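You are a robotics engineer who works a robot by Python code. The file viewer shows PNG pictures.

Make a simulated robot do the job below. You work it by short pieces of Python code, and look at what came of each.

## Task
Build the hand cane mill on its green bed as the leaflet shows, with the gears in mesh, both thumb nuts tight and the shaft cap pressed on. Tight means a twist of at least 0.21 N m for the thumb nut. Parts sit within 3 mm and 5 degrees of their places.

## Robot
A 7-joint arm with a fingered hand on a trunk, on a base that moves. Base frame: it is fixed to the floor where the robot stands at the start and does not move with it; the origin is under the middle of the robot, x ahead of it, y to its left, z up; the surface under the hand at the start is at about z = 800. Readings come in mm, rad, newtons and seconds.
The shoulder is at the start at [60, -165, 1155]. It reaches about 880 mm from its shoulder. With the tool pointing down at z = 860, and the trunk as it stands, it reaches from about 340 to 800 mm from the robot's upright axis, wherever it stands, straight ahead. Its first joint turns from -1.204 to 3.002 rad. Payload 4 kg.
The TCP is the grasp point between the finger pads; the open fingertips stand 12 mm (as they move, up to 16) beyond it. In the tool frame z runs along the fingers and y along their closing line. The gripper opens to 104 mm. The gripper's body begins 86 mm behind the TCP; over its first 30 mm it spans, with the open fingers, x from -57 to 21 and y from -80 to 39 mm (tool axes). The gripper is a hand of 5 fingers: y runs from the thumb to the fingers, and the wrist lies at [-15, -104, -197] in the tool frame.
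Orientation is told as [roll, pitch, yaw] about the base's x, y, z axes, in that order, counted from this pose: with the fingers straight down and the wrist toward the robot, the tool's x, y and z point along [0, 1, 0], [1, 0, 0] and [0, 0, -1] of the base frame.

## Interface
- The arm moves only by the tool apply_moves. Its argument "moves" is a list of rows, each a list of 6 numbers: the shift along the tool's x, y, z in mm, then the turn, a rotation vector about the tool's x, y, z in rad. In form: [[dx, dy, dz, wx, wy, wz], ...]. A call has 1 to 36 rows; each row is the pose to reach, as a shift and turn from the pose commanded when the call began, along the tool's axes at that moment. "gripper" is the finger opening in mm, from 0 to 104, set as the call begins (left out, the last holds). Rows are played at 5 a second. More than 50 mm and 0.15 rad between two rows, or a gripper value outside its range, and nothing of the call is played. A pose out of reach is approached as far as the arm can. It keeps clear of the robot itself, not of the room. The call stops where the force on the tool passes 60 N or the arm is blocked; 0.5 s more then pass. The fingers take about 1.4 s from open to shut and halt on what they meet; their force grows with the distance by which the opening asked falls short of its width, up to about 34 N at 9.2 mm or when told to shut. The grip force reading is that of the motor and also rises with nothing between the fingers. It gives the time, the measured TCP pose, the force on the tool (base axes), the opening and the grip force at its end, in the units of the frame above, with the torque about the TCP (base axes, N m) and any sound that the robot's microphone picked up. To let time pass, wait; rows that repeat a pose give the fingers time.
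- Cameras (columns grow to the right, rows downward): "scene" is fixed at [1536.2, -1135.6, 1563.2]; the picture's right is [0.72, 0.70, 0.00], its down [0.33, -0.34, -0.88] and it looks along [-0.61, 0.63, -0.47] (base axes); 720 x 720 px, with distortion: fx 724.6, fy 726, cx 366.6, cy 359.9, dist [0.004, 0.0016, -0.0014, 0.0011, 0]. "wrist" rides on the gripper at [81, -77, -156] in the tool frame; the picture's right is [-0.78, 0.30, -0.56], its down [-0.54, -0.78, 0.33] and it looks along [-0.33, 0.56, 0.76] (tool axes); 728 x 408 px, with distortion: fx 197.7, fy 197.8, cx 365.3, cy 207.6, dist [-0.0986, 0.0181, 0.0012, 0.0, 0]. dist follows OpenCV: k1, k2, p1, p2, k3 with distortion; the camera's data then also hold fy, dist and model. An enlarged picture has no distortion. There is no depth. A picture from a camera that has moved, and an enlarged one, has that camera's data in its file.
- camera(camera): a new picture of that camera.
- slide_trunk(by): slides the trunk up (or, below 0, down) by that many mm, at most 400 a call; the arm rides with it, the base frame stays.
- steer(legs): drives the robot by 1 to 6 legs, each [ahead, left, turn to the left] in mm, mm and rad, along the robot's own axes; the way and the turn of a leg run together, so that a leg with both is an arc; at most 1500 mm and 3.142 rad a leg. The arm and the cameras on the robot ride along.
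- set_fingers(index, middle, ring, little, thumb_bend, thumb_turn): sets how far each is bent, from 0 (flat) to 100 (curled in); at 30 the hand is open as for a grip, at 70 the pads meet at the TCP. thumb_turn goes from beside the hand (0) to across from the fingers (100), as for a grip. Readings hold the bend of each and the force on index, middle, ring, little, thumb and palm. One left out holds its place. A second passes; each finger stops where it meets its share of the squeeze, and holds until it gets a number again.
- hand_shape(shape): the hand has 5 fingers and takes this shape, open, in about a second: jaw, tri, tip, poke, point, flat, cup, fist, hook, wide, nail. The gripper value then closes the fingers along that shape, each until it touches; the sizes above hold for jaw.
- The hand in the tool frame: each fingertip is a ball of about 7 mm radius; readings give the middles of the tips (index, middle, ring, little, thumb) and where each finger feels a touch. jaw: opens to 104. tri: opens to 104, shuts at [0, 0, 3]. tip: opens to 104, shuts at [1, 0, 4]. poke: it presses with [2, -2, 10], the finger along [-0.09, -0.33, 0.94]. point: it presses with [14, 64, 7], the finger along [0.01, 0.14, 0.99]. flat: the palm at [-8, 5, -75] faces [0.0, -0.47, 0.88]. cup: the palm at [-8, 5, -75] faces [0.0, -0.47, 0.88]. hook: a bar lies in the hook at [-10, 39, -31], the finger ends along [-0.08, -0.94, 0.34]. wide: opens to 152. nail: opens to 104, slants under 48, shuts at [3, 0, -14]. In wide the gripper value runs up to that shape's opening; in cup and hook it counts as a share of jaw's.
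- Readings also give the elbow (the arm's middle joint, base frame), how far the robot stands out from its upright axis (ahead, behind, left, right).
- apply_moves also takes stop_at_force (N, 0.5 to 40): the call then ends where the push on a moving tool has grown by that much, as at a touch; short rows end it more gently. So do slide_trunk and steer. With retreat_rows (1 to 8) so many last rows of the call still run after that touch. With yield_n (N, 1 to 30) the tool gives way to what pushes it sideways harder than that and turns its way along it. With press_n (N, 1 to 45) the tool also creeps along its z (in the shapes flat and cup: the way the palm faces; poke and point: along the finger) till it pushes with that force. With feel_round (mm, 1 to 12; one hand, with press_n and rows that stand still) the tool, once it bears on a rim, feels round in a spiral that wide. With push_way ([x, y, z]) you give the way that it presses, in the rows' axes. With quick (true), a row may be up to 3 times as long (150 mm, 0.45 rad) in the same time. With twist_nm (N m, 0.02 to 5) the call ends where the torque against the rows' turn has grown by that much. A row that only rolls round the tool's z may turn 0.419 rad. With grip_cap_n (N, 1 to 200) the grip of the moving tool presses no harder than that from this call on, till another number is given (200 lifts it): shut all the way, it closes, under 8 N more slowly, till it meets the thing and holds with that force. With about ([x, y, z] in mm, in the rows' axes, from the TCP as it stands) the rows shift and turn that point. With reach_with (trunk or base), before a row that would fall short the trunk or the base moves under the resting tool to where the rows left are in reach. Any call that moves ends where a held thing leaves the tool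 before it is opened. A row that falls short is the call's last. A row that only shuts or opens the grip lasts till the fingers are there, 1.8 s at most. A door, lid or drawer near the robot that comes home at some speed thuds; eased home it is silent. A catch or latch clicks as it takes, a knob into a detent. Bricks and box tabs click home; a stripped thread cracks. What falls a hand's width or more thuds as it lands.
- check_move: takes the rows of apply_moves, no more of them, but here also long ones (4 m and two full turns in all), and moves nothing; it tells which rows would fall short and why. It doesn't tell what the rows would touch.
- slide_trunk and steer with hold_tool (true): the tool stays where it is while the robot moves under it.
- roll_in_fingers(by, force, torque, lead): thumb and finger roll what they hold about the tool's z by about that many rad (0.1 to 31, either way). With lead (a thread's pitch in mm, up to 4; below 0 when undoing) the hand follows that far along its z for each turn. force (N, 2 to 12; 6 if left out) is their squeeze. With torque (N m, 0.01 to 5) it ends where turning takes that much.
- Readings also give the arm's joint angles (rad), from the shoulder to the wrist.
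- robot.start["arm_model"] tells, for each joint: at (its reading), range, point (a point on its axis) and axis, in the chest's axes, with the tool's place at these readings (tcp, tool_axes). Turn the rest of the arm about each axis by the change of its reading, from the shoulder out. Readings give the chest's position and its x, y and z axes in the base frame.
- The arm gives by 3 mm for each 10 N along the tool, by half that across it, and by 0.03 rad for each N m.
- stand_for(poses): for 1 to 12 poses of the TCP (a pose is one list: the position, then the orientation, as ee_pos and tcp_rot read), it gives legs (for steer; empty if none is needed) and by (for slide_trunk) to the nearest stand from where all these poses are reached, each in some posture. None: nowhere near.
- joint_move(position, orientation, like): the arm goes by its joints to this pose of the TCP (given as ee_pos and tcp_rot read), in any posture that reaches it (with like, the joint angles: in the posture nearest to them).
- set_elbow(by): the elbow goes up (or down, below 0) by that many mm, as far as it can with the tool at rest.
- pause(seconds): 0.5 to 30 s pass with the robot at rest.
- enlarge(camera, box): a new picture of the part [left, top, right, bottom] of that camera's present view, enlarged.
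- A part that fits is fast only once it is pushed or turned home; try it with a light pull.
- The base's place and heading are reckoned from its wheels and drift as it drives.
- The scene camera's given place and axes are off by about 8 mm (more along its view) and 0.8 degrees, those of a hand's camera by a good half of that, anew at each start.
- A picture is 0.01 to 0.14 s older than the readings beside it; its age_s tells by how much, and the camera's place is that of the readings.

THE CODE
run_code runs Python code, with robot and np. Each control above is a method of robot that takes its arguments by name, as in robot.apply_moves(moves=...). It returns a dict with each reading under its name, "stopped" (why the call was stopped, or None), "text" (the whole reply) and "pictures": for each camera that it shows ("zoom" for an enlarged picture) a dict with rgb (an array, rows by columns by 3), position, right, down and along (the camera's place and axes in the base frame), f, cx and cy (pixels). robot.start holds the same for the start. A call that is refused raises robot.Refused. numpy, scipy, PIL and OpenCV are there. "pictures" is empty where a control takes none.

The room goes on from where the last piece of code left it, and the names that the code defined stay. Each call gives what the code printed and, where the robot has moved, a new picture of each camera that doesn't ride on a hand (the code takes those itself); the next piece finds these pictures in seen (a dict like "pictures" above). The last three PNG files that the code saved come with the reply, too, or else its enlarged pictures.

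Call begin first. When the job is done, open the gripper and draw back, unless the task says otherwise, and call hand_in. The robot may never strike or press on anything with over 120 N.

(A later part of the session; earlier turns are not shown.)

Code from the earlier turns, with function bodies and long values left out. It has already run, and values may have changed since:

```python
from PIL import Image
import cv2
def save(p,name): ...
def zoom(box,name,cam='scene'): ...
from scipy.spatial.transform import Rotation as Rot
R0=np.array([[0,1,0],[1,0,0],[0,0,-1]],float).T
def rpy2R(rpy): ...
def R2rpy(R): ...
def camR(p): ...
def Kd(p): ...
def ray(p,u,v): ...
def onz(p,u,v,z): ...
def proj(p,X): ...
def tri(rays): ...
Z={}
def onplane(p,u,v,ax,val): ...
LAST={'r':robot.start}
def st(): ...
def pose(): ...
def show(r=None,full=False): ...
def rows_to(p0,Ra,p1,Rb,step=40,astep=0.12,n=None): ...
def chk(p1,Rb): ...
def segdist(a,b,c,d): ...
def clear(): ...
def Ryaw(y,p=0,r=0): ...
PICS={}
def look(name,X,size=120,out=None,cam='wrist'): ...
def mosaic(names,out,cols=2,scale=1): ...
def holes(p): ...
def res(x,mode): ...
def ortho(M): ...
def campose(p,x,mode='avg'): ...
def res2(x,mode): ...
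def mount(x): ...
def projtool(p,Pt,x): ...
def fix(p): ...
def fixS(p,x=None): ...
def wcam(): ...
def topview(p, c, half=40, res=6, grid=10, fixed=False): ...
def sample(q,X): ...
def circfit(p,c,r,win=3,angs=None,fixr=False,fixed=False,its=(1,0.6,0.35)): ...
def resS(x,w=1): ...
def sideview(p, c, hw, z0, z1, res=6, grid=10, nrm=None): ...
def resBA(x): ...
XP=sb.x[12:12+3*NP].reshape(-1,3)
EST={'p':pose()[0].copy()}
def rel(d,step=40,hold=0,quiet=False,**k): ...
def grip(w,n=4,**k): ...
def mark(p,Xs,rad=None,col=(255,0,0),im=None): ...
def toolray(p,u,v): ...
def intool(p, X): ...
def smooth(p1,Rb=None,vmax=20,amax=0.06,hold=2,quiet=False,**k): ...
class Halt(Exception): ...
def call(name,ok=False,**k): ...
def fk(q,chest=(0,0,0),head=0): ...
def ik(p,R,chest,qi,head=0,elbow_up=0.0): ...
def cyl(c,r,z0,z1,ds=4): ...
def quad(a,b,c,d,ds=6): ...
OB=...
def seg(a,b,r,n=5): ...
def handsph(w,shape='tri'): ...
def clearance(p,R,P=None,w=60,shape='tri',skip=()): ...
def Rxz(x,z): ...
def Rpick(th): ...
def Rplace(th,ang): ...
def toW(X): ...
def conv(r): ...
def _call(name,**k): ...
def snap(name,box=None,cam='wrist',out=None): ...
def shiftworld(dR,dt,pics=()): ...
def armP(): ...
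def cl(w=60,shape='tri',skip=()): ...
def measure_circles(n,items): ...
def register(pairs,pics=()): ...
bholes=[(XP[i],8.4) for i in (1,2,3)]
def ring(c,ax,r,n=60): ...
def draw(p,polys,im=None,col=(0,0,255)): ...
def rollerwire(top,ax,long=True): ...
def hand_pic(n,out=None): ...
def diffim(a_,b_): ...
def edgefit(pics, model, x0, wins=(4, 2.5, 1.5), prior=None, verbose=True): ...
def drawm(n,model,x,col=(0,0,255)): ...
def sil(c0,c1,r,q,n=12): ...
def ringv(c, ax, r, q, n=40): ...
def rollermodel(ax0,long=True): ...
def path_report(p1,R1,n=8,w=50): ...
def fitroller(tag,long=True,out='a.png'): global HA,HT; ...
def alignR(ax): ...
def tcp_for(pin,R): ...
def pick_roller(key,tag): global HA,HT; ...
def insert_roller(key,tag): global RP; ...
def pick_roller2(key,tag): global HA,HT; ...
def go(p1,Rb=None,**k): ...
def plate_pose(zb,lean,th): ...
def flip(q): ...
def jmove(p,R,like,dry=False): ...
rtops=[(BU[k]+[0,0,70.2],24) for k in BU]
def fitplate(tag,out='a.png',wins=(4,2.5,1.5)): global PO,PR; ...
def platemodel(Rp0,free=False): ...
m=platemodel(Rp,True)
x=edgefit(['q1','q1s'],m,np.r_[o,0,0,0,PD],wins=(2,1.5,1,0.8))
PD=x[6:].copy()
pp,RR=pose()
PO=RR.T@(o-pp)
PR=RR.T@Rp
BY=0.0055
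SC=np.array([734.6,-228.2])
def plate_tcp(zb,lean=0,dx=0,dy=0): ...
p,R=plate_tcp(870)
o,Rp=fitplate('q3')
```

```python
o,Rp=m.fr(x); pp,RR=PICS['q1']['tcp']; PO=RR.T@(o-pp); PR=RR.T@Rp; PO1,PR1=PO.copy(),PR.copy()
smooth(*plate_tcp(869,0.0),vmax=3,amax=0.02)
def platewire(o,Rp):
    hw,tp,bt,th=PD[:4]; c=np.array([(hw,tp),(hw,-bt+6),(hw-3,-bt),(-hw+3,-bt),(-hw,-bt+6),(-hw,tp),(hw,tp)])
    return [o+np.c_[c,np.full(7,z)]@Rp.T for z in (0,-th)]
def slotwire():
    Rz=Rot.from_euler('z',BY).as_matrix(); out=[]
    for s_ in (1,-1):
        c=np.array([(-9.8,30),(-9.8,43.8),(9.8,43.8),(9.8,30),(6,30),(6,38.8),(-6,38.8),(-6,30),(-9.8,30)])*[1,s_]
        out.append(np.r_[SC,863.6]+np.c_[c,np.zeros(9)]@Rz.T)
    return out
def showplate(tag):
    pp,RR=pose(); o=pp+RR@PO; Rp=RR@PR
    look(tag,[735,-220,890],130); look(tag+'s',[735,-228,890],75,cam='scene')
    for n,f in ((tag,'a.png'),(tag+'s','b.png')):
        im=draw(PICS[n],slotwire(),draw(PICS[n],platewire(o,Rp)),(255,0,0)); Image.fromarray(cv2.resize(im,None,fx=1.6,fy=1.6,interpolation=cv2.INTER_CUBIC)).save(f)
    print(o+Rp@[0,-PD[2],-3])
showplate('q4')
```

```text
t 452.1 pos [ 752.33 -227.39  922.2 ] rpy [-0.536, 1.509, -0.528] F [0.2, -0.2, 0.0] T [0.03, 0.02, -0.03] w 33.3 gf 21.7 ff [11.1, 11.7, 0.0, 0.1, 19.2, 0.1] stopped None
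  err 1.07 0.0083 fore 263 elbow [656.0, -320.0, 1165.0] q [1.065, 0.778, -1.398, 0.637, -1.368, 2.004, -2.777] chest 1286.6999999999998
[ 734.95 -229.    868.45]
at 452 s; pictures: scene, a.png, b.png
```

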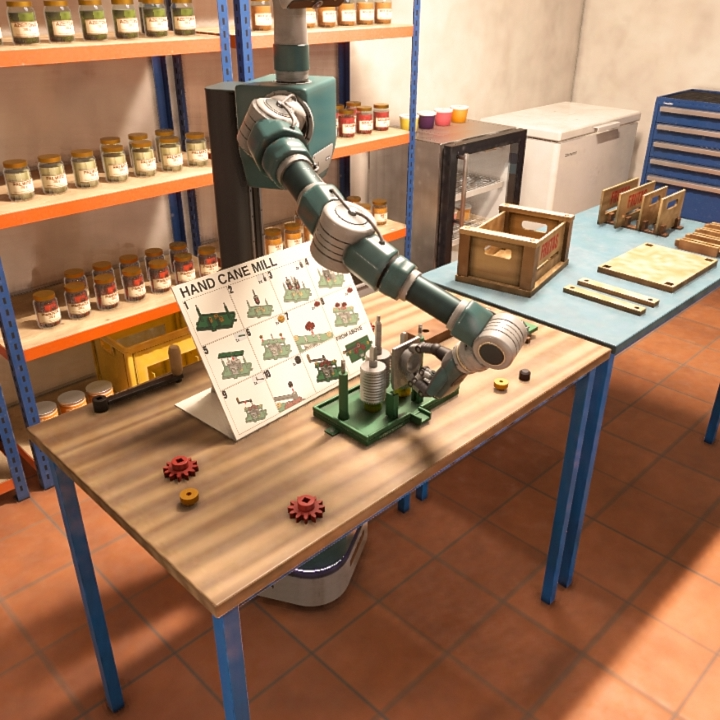

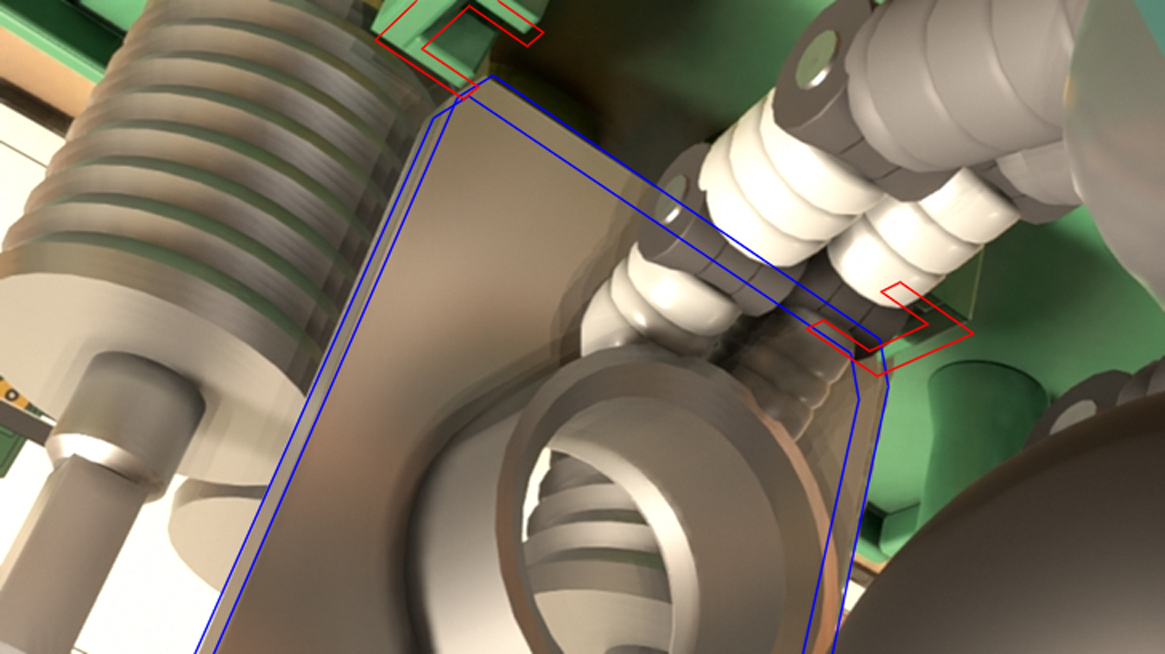

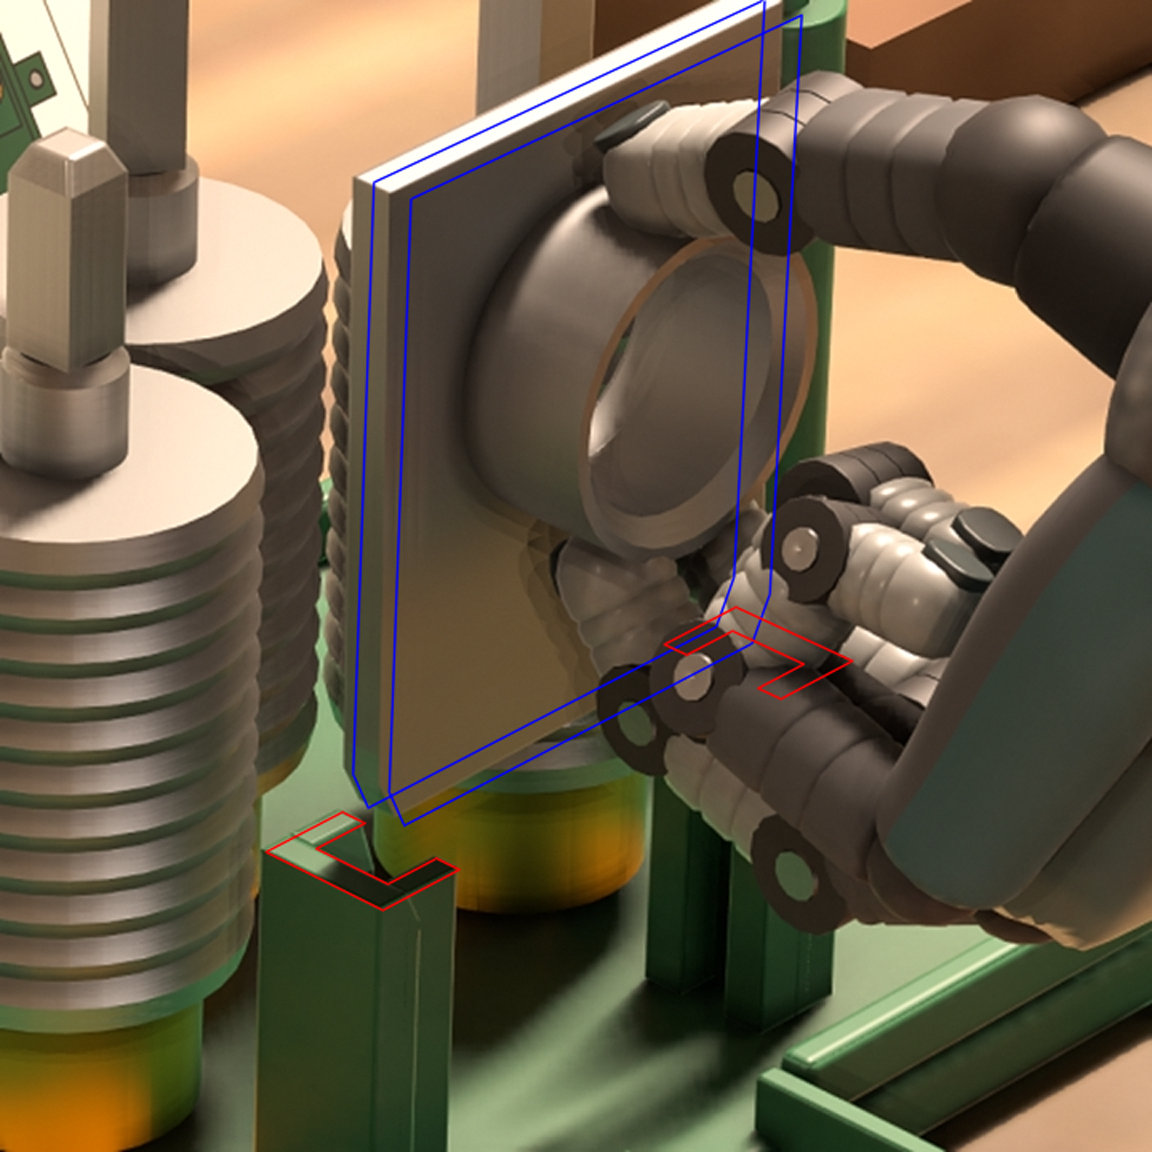

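```python
go(*plate_tcp(866,-0.012,dx=0.8),step=2)
for i in range(9):
    r=rel([0,0,-3],step=1.5,hold=2)
    if np.linalg.norm(np.array(r['force'])-[0,0,-1])>5: break
print(cl(36))
showplate('q5')
```

```text
t 453.0 pos [ 752.72 -227.19  918.8 ] rpy [-0.541, 1.512, -0.544] F [0.2, -0.8, -1.2] T [0.03, -0.03, 0.02] w 33.3 gf 22.6 ff [11.1, 11.6, 0.0, 0.1, 19.1, 0.0] stopped None
  err 0.98 0.0087 fore 262 elbow [656.0, -315.0, 1162.0] q [1.063, 0.766, -1.398, 0.614, -1.368, 2.002, -2.784] chest 1286.6999999999998
t 453.9 pos [ 752.82 -226.59  915.6 ] rpy [-0.548, 1.51, -0.549] F [-0.4, 0.0, -1.2] T [0.01, -0.01, 0.0] w 33.3 gf 22.0 ff [11.1, 11.7, 0.1, 0.1, 19.2, 0.0] stopped None
t 454.8 pos [ 753.41 -226.28  913.9 ] rpy [-0.537, 1.51, -0.539] F [0.2, -0.5, -0.5] T [-0.02, -0.04, 0.01] w 33.3 gf 22.0 ff [11.0, 11.7, 0.0, 0.0, 19.2, 0.1] stopped None
t 455.8 pos [ 752.91 -225.59  909.4 ] rpy [-0.541, 1.512, -0.542] F [0.0, 1.3, -1.8] T [0.01, 0.02, 0.02] w 34.1 gf 22.1 ff [11.7, 10.3, 0.0, 0.0, 19.7, 0.0] stopped None
t 456.7 pos [ 752.92 -226.99  908.6 ] rpy [-0.541, 1.511, -0.546] F [0.2, -0.8, -1.0] T [0.01, 0.0, -0.01] w 33.2 gf 22.1 ff [10.0, 12.3, 0.1, 0.0, 19.3, 0.0] stopped None
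t 458.0 pos [ 752.93 -227.59  904.7 ] rpy [-0.529, 1.512, -0.532] F [-0.6, 0.3, -0.1] T [0.05, -0.02, -0.04] w 32.8 gf 21.8 ff [10.0, 12.3, 0.0, 0.0, 19.5, 0.1] stopped None
t 459.0 pos [ 753.33 -227.58  900.9 ] rpy [-0.542, 1.512, -0.541] F [-0.1, -0.5, -0.8] T [0.01, -0.05, -0.01] w 33.4 gf 22.3 ff [10.2, 11.8, 0.1, 0.1, 19.4, 0.1] stopped None
t 459.9 pos [ 753.52 -227.08  897.8 ] rpy [-0.532, 1.511, -0.535] F [0.3, 0.5, -0.8] T [0.01, -0.03, 0.0] w 33.8 gf 22.2 ff [10.1, 11.4, 0.1, 0.0, 20.1, 0.0] stopped None
t 460.8 pos [ 752.33 -227.39  895.3 ] rpy [-0.525, 1.512, -0.526] F [-0.4, 1.0, -0.4] T [0.04, 0.01, 0.0] w 33.8 gf 22.2 ff [10.3, 11.3, 0.0, 0.0, 20.0, 0.0] stopped None
t 461.8 pos [ 752.6  -225.49  892.6 ] rpy [-0.541, 1.511, -0.543] F [0.6, -0.3, -1.0] T [0.01, -0.02, -0.03] w 33.9 gf 21.9 ff [10.1, 11.4, 0.1, 0.0, 19.7, 0.0] stopped None
{'slots': (12, 'hand'), 'bed': (14, 'hand'), 'table': (35, 'hand')}
[ 735.11 -226.89  838.88]
at 462 s; pictures: scene, a.png, b.png
```

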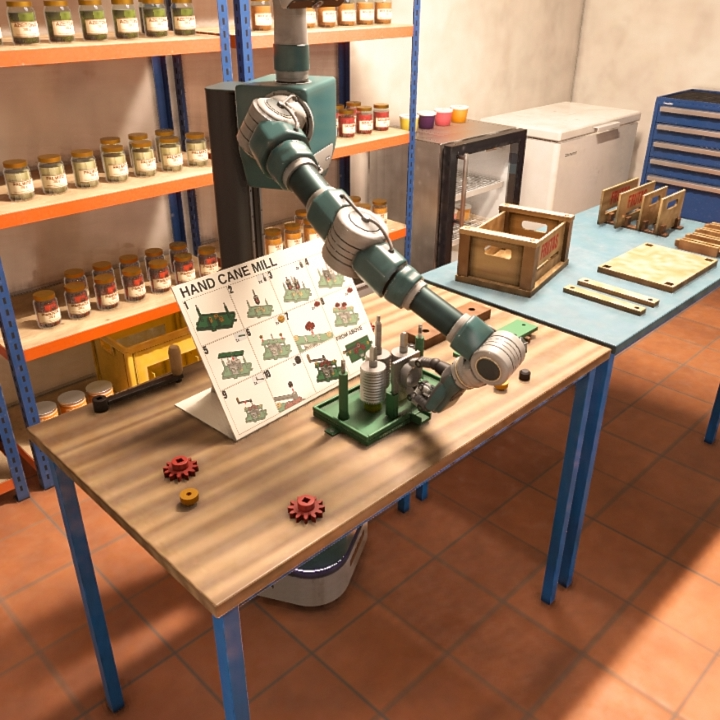

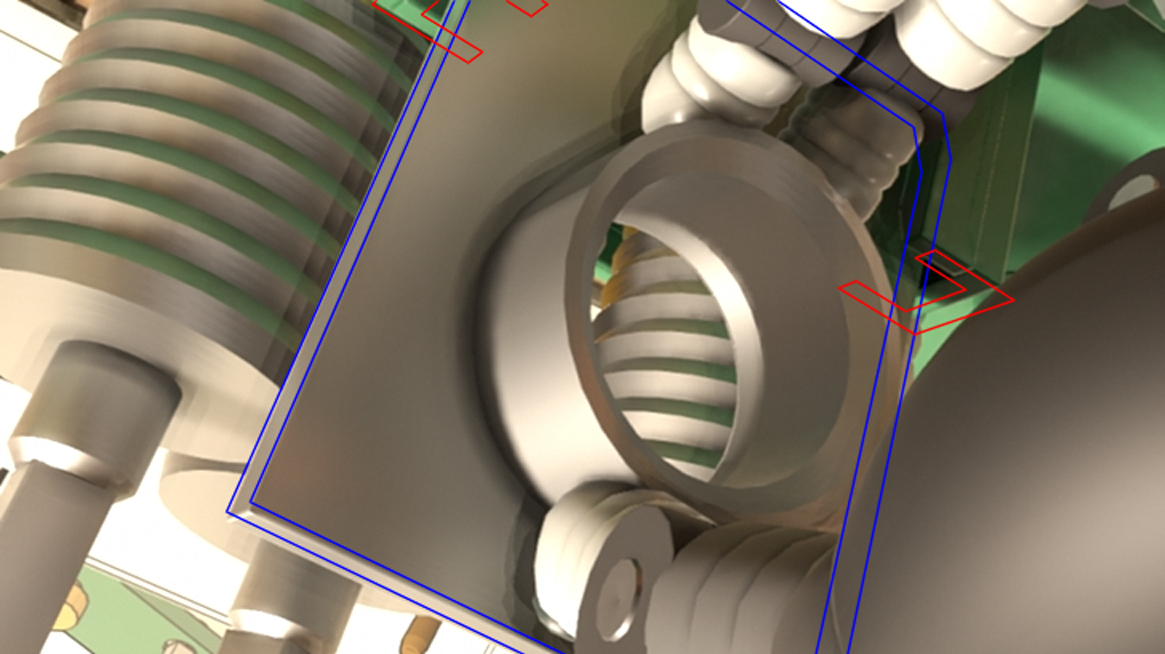

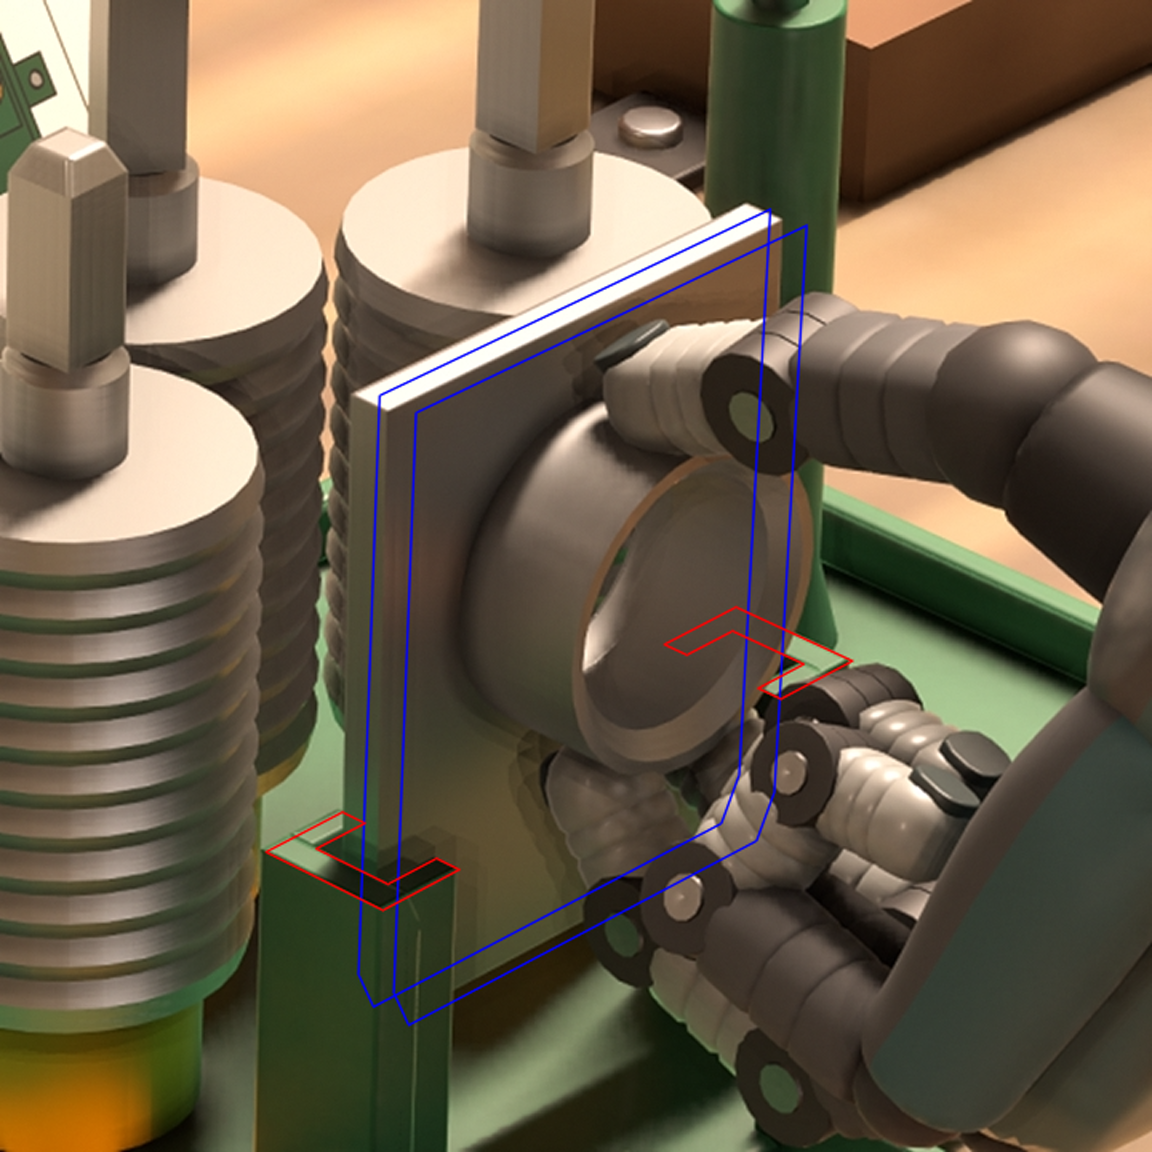

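```python
r=rel([0,0,-7],step=1.5,hold=1,stop_at_force=2.5)
grip(54,n=5)
p0,Ra=pose()
Rb=Rot.from_euler('y',-0.12).as_matrix()@Ra
print(chk(p0+[15,0,2],Rb)[:200])
go(p0+[15,0,2],Rb,step=3,astep=0.03,stop_at_force=4)
Rb=Rot.from_euler('y',-0.35).as_matrix()@Ra
go(p0+[38,0,20],Rb,step=6,astep=0.04,stop_at_force=4)
smooth(p0+[60,30,130],Ryaw(0,0.7),vmax=20)
look('q6s',[735,-228,865],75,'b.png',cam='scene')
Rp=Rot.from_euler('z',BY).as_matrix()@np.array([[0,1,0],[0,0,1],[1,0,0]]).T
Image.fromarray(draw(PICS['q6s'],platewire(np.r_[SC,814]-Rp@[0,-PD[2],-3],Rp))).save('b.png')
look('q6',[735,-228,865],160,'a.png')
```

```text
t 463.2 pos [ 753.42 -226.88  885.7 ] rpy [-0.543, 1.514, -0.545] F [-0.8, 0.4, -0.5] T [0.04, 0.02, 0.03] w 33.5 gf 21.9 ff [9.5, 11.0, 0.1, 0.0, 19.4, 0.0] stopped None
t 465.2 pos [ 753.72 -227.08  885.2 ] rpy [-0.47, 1.512, -0.47] F [1.0, 0.6, -1.7] T [-0.02, -0.01, 0.0] w 56.3 gf 0.0 ff [1.5, 0.3, 0.0, 0.1, 0.1, 0.1] stopped None
  tips [[9.4, 35.6, 4.5], [-9.3, 34.4, 3.7], [-24.3, -7.5, -55.8], [-36.1, -7.7, -62.0], [0.6, -34.8, 3.1]]
every row is in reach
fingertips at the last pose, as now bent (base frame): [[762.0, -225.0, 852.0], [762.0, -243.0, 853.0], [814.0, -259.0, 905.0], [819.0, -270.0, 907.0], [751.0, -232.0, 922.0]]
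t 467.2 pos [ 767.33 -227.43  887.5 ] rpy [-0.141, 1.396, -0.143] F [0.7, -0.2, 1.0] T [-0.03, -0.04, 0.04] w 54.8 gf 0.1 ff [0.0, 0.0, 0.0, 0.0, 0.1, 0.1] stopped None
  err 1.46 0.002 fore 262 elbow [656.0, -308.0, 1161.0] q [1.051, 0.749, -1.403, 0.579, -1.41, 1.871, -2.826] chest 1287.4999999999998
t 469.6 pos [ 789.93 -227.98  904.9 ] rpy [-0.062, 1.171, -0.067] F [-0.7, 0.9, -0.2] T [0.02, -0.02, 0.0] w 54.9 gf 0.0 ff [0.0, 0.0, 0.1, 0.0, 0.0, 0.0] stopped None
  err 2.03 0.0035 fore 269 elbow [653.0, -360.0, 1190.0] q [1.127, 0.916, -1.445, 0.894, -1.419, 1.702, -2.669] chest 1283.3999999999999
t 472.9 pos [ 813.49 -196.62 1014.4 ] rpy [0.005, 0.7, 0.003] F [0.4, -0.1, -0.3] T [-0.02, 0.04, -0.02] w 54.9 gf 0.0 ff [0.0, 0.1, 0.0, 0.0, 0.0, 0.1] stopped None
  err 0.95 0.0038 fore 277 elbow [622.0, -434.0, 1249.0] q [1.304, 1.183, -1.353, 1.506, -1.63, 1.569, -2.321] chest 1283.3999999999999
at 473 s; pictures: scene, b.png, a.png
```

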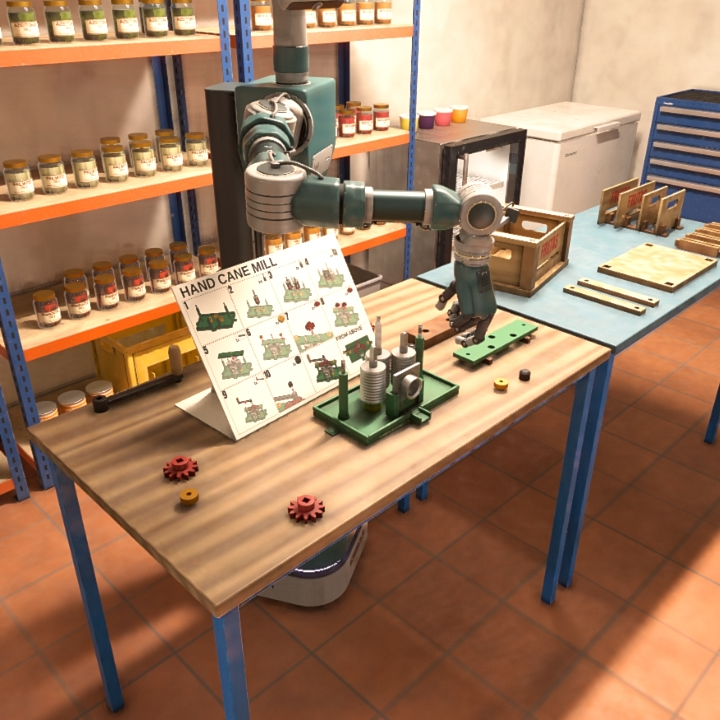

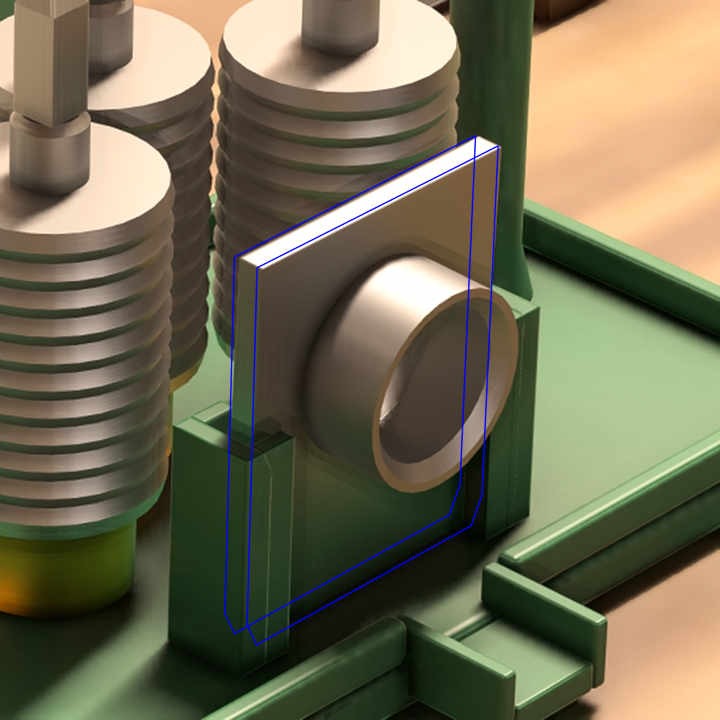

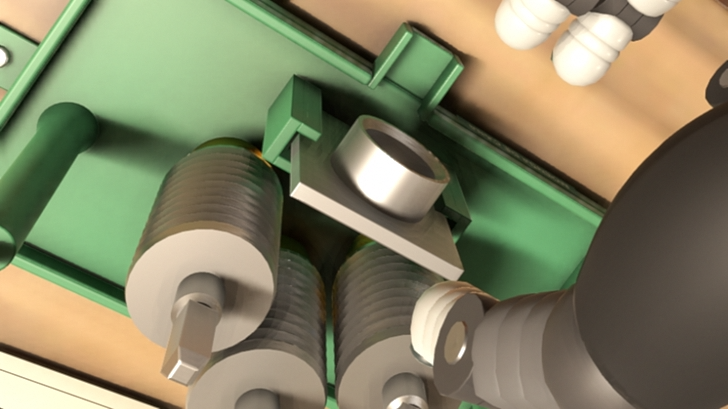

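```python
OB['plate']=quad([734.6,-264,902],[734.6,-192,902],[734.6,-192,860],[734.6,-264,860],3)
r=call('slide_trunk',by=115); show()
r=call('steer',legs=[[-60,35,0],[0,0,-0.497]]); show(); print(r['robot x, y, heading'],r['chest position'],cl())
smooth([720,-280,1130],Ryaw(0.0),vmax=25,amax=0.06)
r=call('slide_trunk',by=-80); show(); print(clear())
look('k8',[690,-228,890],220)
go([720,-150,1070],R0,quiet=True)
go([720,30,1040],Ryaw(0.0),quiet=True); look('k9',[695,130,825],260)
mosaic([mark(PICS['k9'],XP[1:4],8.4),mark(PICS['k8'],[t[0] for t in rtops],24)],'a.png',cols=1)
```

```text
t 474.9 pos [ 813.51 -197.92 1129.2 ] rpy [0.005, 0.7, 0.003] F [0.1, -0.6, 0.0] T [-0.03, -0.03, -0.02] w 54.9 gf 0.0 ff [0.0, 0.1, 0.0, 0.0, 0.0, 0.1] stopped None
t 477.4 pos [ 641.68 -461.42 1129.8 ] rpy [-0.001, 0.698, -0.48] F [1.1, 1.4, -0.5] T [0.01, 0.01, 0.01] w 54.9 gf 0.1 ff [0.1, 0.1, 0.0, 0.0, 0.1, 0.1] stopped None
[143.7, -115.4, 0.018] [153.00498477917512, -119.24774376458517, 1399.5999999999997] {'postR': (198, 'hand'), 'leaf': (204, 'hand'), 'R': (234, 'hand')}
t 482.6 pos [ 720.1  -279.85 1130.8 ] rpy [0.001, -0.001, -0.002] F [0.2, 0.3, 0.2] T [0.0, 0.0, 0.02] w 54.9 gf 0.1 ff [0.0, 0.0, 0.0, 0.1, 0.0, 0.0] stopped None
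  err 0.82 0.0025 fore 282 elbow [417.0, -544.0, 1342.0] q [1.269, 0.986, -1.408, 1.944, -2.325, 1.208, -2.049] chest 1398.9999999999998
t 484.1 pos [ 720.7  -280.44 1051.2 ] rpy [0.001, -0.003, -0.002] F [0.5, 0.0, -0.3] T [-0.05, -0.01, -0.01] w 54.9 gf 0.1 ff [0.1, 0.0, 0.0, 0.0, 0.1, 0.1] stopped None
{'elbow': [419.0, -547.0, 1265.0], 'wrist': [616.0, -295.0, 1248.0], 'fore': 205, 'upper': 208, 'q': [1.281, 0.988, -1.429, 1.944, -2.327, 1.199, -2.04], 'chestz': np.float64(1320.5999999999997)}
at 488 s; pictures: scene, a.png
```

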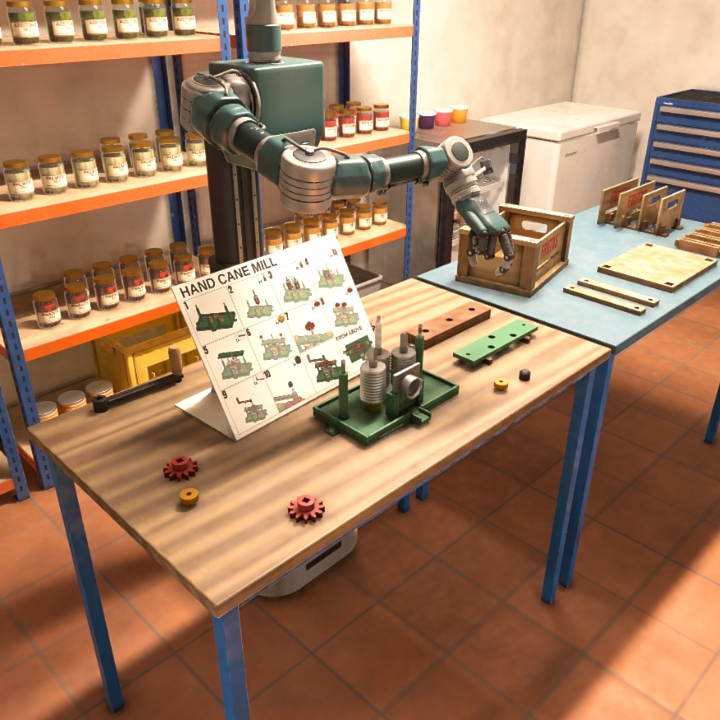

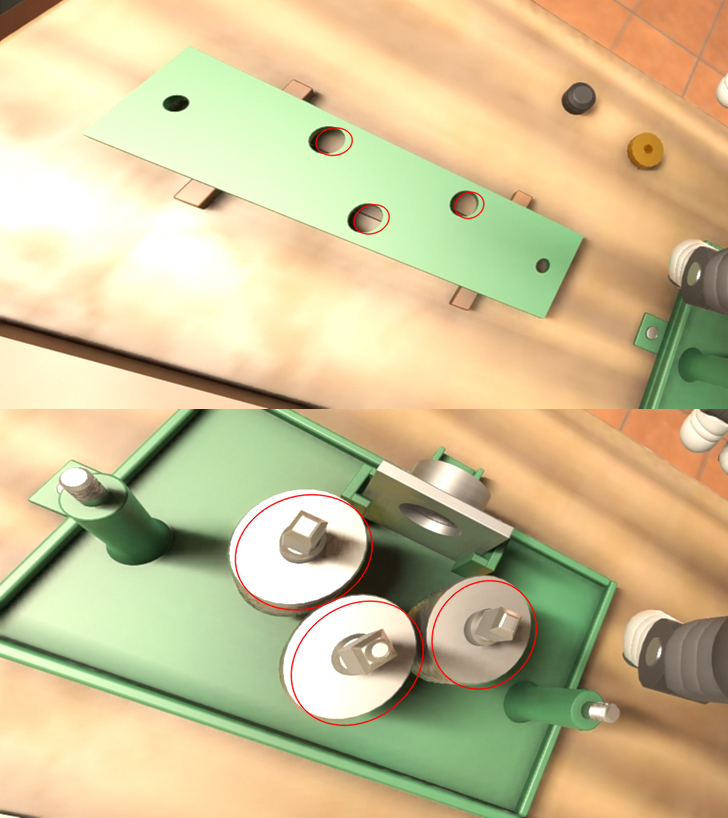

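```python
shiftworld(np.eye(3),np.array([0.3,-2.3,0]),['k8','k9'])
pairs=measure_circles('k9',bholes)+measure_circles('k8',rtops); register(pairs,['k8','k9'])
q=fix(PICS['k9']); print([onz(q,*uv,825.1) for uv in [(84,134),(190,46),(583,238),(547,314)]])
q=fix(Z['bridge']); print([onz(q,*uv,825.1) for uv in [(508,126),(641,173),(221,400),(84,343)]], onplane(q,221,427,0,onz(q,221,400,825.1)[0]))
for n in ['k8','k7','b1','b3','k0','k1','Zbed']:
    try: print(n,[circfit(PICS[n],c,2.9,1.5)[0] for c in ([674,-121,938.5],[675,-336,938.5])],[circfit(PICS[n],c,8.9,1.5)[0] for c in ([674,-121,911],[675,-336,911])])
    except Exception as e: print(n,e)
mosaic([topview(PICS['k8'],c,14,14,5) for c in ([674,-121,938.5],[675,-336,938.5],[688.3,-185.9,948.5],[688.8,-270.7,948.5],[658.9,-228.5,975])],'a.png',cols=3)
```

```text
k9 [705.67 173.86 825.05] [-0.63  1.09  0.  ] 8.37 1.0
   k9 [676.18 131.23 825.08] [-0.4   0.83  0.  ] 8.37 1.0
   k9 [706.11  89.   825.04] [-0.16  0.96  0.  ] 8.35 1.0
   k8 [ 688.32 -185.93  906.12] [1.3  0.81 0.  ] 23.9 1.0
   k8 [ 658.85 -228.46  906.14] [1.3  1.64 0.  ] 23.93 0.99
   k8 [ 688.78 -270.69  906.11] [1.28 1.13 0.  ] 23.88 0.97
reg theta -0.0045 shift at centre [-0.45 -1.07] rms 0.24541078329112118
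[array([661.58, 254.2 , 825.1 ]), array([718.97, 255.08, 825.1 ]), array([718.98,   6.24, 825.1 ]), array([666.17,   5.62, 825.1 ])]
[array([662.42, 255.  , 825.1 ]), array([719.6 , 255.64, 825.1 ]), array([720.79,   6.58, 825.1 ]), array([663.38,   6.11, 825.1 ])] [720.79   7.88 814.5 ]
k8 [array([ 673.38, -120.74,  938.5 ]), array([ 674.86, -335.55,  938.5 ])] [array([ 673.66, -120.88,  911.  ]), array([ 674.75, -335.39,  911.  ])]
k7 [array([ 673.62, -120.82,  938.5 ]), array([ 674.35, -335.7 ,  938.5 ])] [array([ 673.62, -120.98,  911.  ]), array([ 674.45, -335.57,  911.  ])]
b1 [array([ 673.46, -121.06,  938.5 ]), array([ 674.67, -336.15,  938.5 ])] [array([ 673.49, -120.98,  911.  ]), array([ 674.25, -335.5 ,  911.  ])]
b3 [array([ 673.51, -121.22,  938.5 ]), array([ 674.2 , -335.69,  938.5 ])] [array([ 673.67, -121.57,  911.  ]), array([ 674.39, -335.98,  911.  ])]
k0 [array([ 672.98, -121.32,  938.5 ]), array([ 674.84, -335.35,  938.5 ])] [array([ 673.16, -121.48,  911.  ]), array([ 674.78, -335.76,  911.  ])]
k1 [array([ 673.24, -121.34,  938.5 ]), array([ 674.62, -336.97,  938.5 ])] [array([ 673.56, -121.53,  911.  ]), array([ 673.6 , -336.61,  911.  ])]
Zbed [array([ 673.47, -120.85,  938.5 ]), array([ 674.54, -335.86,  938.5 ])] [array([ 673.8 , -121.27,  911.  ]), array([ 674.95, -336.27,  911.  ])]
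at 488 s; pictures: a.png
```

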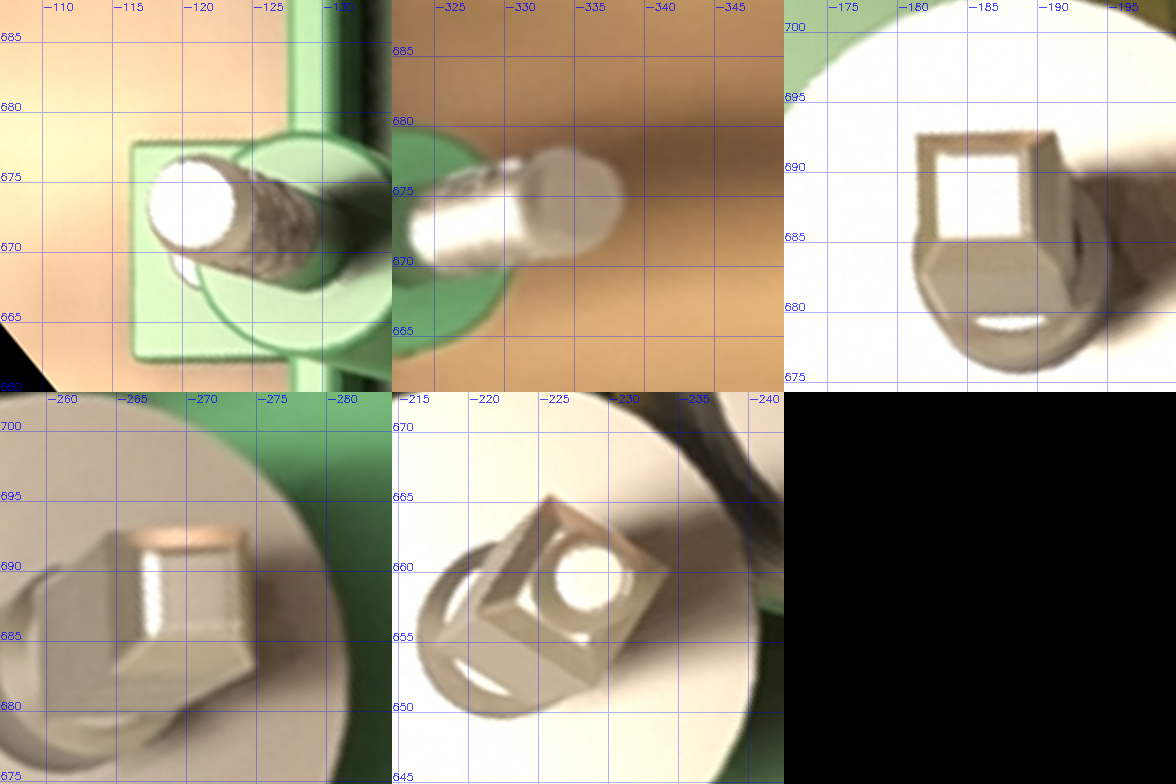

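```python
SL=np.array([673.5,-121.1,938.5]); SR=np.array([674.5,-335.9,938.5])
BC=np.array([691.3,131.2,825.1]); RB=Ryaw(0.005)
go([691.3,131.2,1000],RB,gripper=76); print(cl(76))
go([691.3,131.2,920],RB,step=20); print(cl(76))
go([691.3,131.2,860],RB,step=10,stop_at_force=3); c_=cl(76); print(c_)
look('br1',BC+[0,30,0],260,'a.png'); measure_circles('br1',bholes+[(XP[0],4.7)])
```

```text
t 488.8 pos [691.   134.46 999.  ] rpy [-0.001, -0.003, 0.007] F [0.2, 0.2, -0.3] T [0.03, -0.02, -0.01] w 76.8 gf 0.0 ff [0.1, 0.0, 0.1, 0.1, 0.0, 0.0] stopped None
  err 3.42 0.004 fore 208 elbow [530.0, -196.0, 1229.0] q [1.307, -0.166, -1.616, 1.269, -2.471, 1.447, -1.609] chest 1313.9999999999998
{'leaf': (136, 'upper'), 'rack': (171, 'hand'), 'table': (185, 'hand')}
t 490.9 pos [690.14 127.36 920.3 ] rpy [-0.001, -0.003, 0.008] F [-0.4, -0.5, -0.1] T [-0.01, -0.02, 0.0] w 76.8 gf 0.1 ff [0.0, 0.0, 0.1, 0.0, 0.1, 0.0] stopped None
  err 4.02 0.0047 fore 171 elbow [517.0, -191.0, 1191.0] q [1.199, -0.175, -1.721, 1.169, -2.552, 1.312, -1.56] chest 1313.9999999999998
{'rack': (101, 'hand'), 'leaf': (104, 'upper'), 'table': (106, 'hand')}
t 494.0 pos [691.1  134.16 859.1 ] rpy [0.002, 0.003, 0.002] F [0.3, -0.3, 0.7] T [-0.02, 0.03, -0.01] w 76.8 gf 0.1 ff [0.0, 0.0, 0.1, 0.0, 0.0, 0.1] stopped None
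  err 3.1 0.0044 fore 140 elbow [501.0, -172.0, 1165.0] q [1.105, -0.241, -1.785, 0.977, -2.595, 1.18, -1.55] chest 1315.0999999999997
{'table': (45, 'hand'), 'rack': (61, 'hand'), 'leaf': (78, 'upper')}
   br1 [705.67 173.86 825.05] [-0.05  1.5   0.  ] 8.37 1.0
   br1 [676.18 131.23 825.08] [-0.    1.45  0.  ] 8.38 1.0
   br1 [706.11  89.   825.04] [0.15 1.4  0.  ] 8.32 0.82
   br1 [690.76 238.94 825.11] [-0.31  1.43  0.  ] 4.69 1.0
at 494 s; pictures: scene, a.png
```

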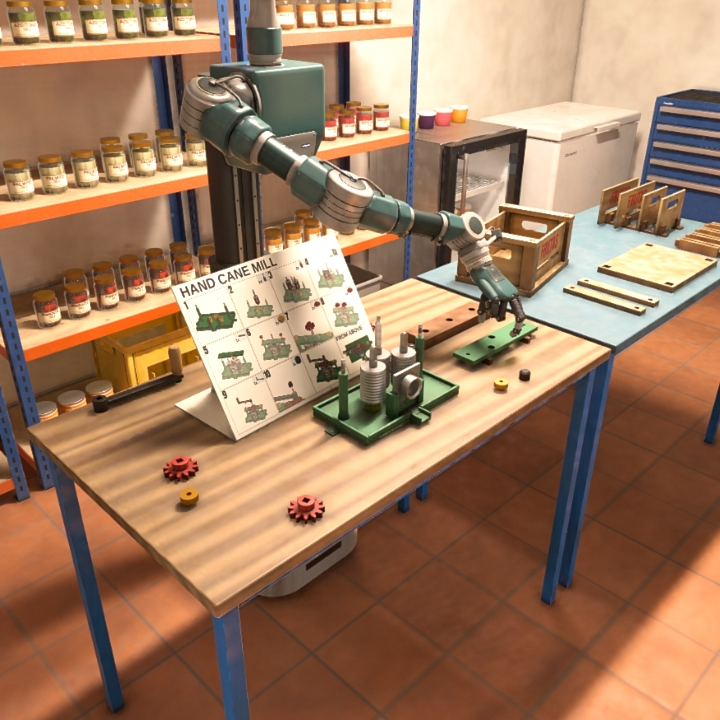

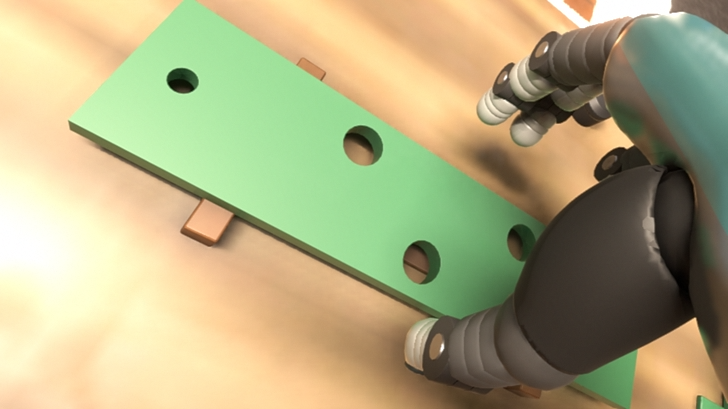

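```python
def _call(name,**k):
    p0,Ra=pose()
    r=getattr(robot,name)(**k)
    if 'ee_pos' in r:
        conv(r); LAST['r']=r; m=np.array(r['ee_pos'],float)
        ex=[l for l in r['text'].split('\n') if any(w in l for w in ('sound','thud','click','crack','out of reach','heard'))]
        if ex: print('NOTE:',ex)
        if name=='apply_moves' and not r['stopped'] and not any(x in k for x in ('press_n','yield_n','about','reach_with')):
            d=Ra@np.array(k['moves'][-1][:3]); pr=EST['p']+d
            g=0.3 if np.linalg.norm(d)<30 else 0.45
            if np.linalg.norm(m-pr)>7: g=1
            EST['p']=pr+g*(m-pr)
        elif name in('pause','hand_shape','set_fingers') and np.linalg.norm(m-EST['p'])<4: EST['p']=EST['p']+0.2*(m-EST['p'])
        else: EST['p']=m
    return r
r=go([691.3,132.8,824.3],RB,step=6,stop_at_force=3); print(cl(76))
look('br2',BC+[0,30,0],260); prs=measure_circles('br2',bholes+[(XP[0],4.7)])
print(intool(PICS['br2'],BC+np.mean([a_-b_ for a_,b_ in prs],0)))
look('br2s',BC,100,'b.png',cam='scene')
```

```text
t 495.9 pos [692.32 131.97 824.6 ] rpy [0.002, 0.003, 0.002] F [-0.1, 0.2, -0.2] T [-0.03, 0.0, 0.02] w 76.8 gf 0.0 ff [0.0, 0.0, 0.1, 0.0, 0.1, 0.1] stopped None
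  err 1.35 0.0044 fore 118 elbow [487.0, -163.0, 1148.0] q [1.047, -0.276, -1.82, 0.862, -2.62, 1.096, -1.546] chest 1315.0999999999997
{'table': (11, 'hand'), 'rack': (48, 'hand'), 'leaf': (62, 'upper')}
   br2 [705.67 173.86 825.05] [-0.25  1.88  0.  ] 8.34 1.0
   br2 [676.18 131.23 825.08] [-0.14  1.94  0.  ] 8.36 1.0
   br2 [706.11  89.   825.04] [-0.74  1.32  0.  ] 9.72 0.37
   br2 [690.76 238.94 825.11] [-0.44  1.64  0.  ] 4.68 1.0
[ 1.32  0.34 -0.35]
at 496 s; pictures: scene, b.png
```

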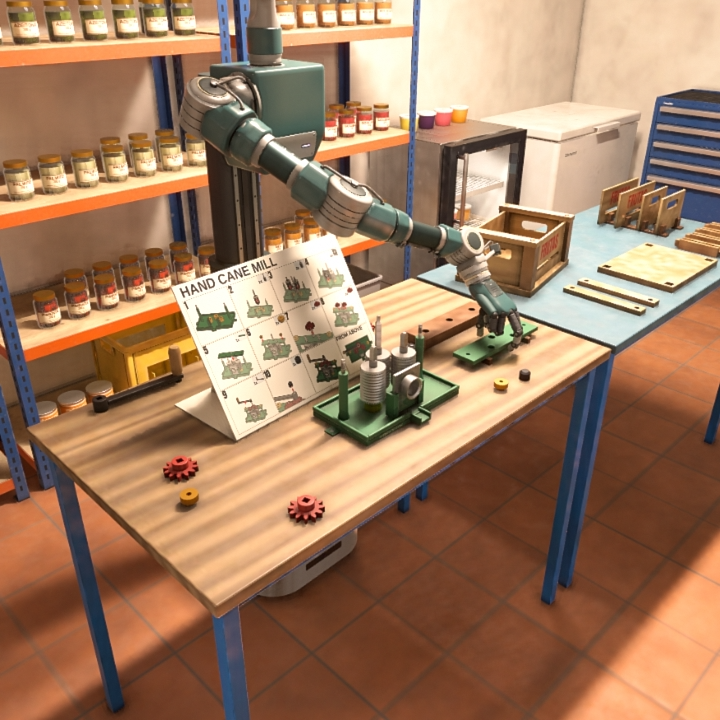

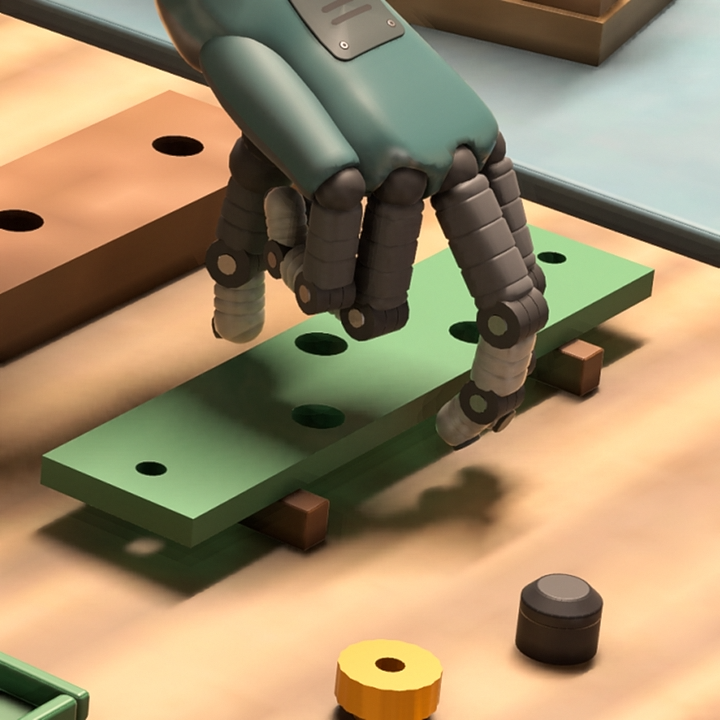

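```python
rel([0,1.0,-1.2],step=2,hold=2)
grip(0,n=8,grip_cap_n=28)
for i in range(2): rel([0,0,6],step=2,hold=3)
BB=[180,120,480,288]
snap('br3',BB); call('pause',seconds=4); show(); print(st()['fingertips']); snap('br4',BB)
mosaic([diffim('br3','br4')],'a.png',cols=1); look('br4s',BC+[0,0,10],120,'b.png',cam='scene')
```

```text
t 496.6 pos [691.01 132.16 825.1 ] rpy [0.002, 0.003, 0.002] F [0.0, -0.7, 0.2] T [0.04, 0.04, -0.01] w 76.8 gf 0.0 ff [0.0, 0.0, 0.0, 0.1, 0.0, 0.0] stopped None
t 499.6 pos [691.01 132.46 825.  ] rpy [0.002, 0.005, 0.002] F [1.2, 0.6, -0.5] T [0.06, 0.06, -0.01] w 46.4 gf 28.3 ff [14.6, 13.7, 0.0, 0.0, 27.6, 0.0] stopped None
  tips [[9.4, 33.4, 4.6], [-8.9, 33.8, 3.8], [-25.0, -5.3, -65.5], [-37.5, -6.3, -70.1], [0.4, -33.5, 2.8]]
t 500.9 pos [690.71 132.86 826.4 ] rpy [0.0, 0.003, 0.002] F [-0.4, 0.3, -9.8] T [-0.01, 0.05, -0.01] w 45.6 gf 27.7 ff [13.8, 13.2, 0.0, 0.0, 26.9, 0.0] stopped None
t 502.2 pos [691.41 132.76 832.9 ] rpy [0.002, 0.003, 0.002] F [0.4, -0.8, -10.2] T [0.0, -0.01, 0.01] w 45.6 gf 27.8 ff [13.8, 13.1, 0.0, 0.1, 26.7, 0.0] stopped None
t 506.2 pos [691.21 132.86 832.8 ] rpy [0.002, 0.003, 0.002] F [1.3, -0.2, -9.8] T [-0.02, 0.01, -0.02] w 45.6 gf 28.1 ff [13.8, 13.2, 0.1, 0.0, 26.8, 0.1] stopped None
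[[9.4, 33.4, 4.6], [-9.0, 33.1, 3.5], [-25.0, -5.3, -65.5], [-37.5, -6.3, -70.1], [0.4, -33.5, 2.8]]
at 506 s; pictures: scene, a.png, b.png
```

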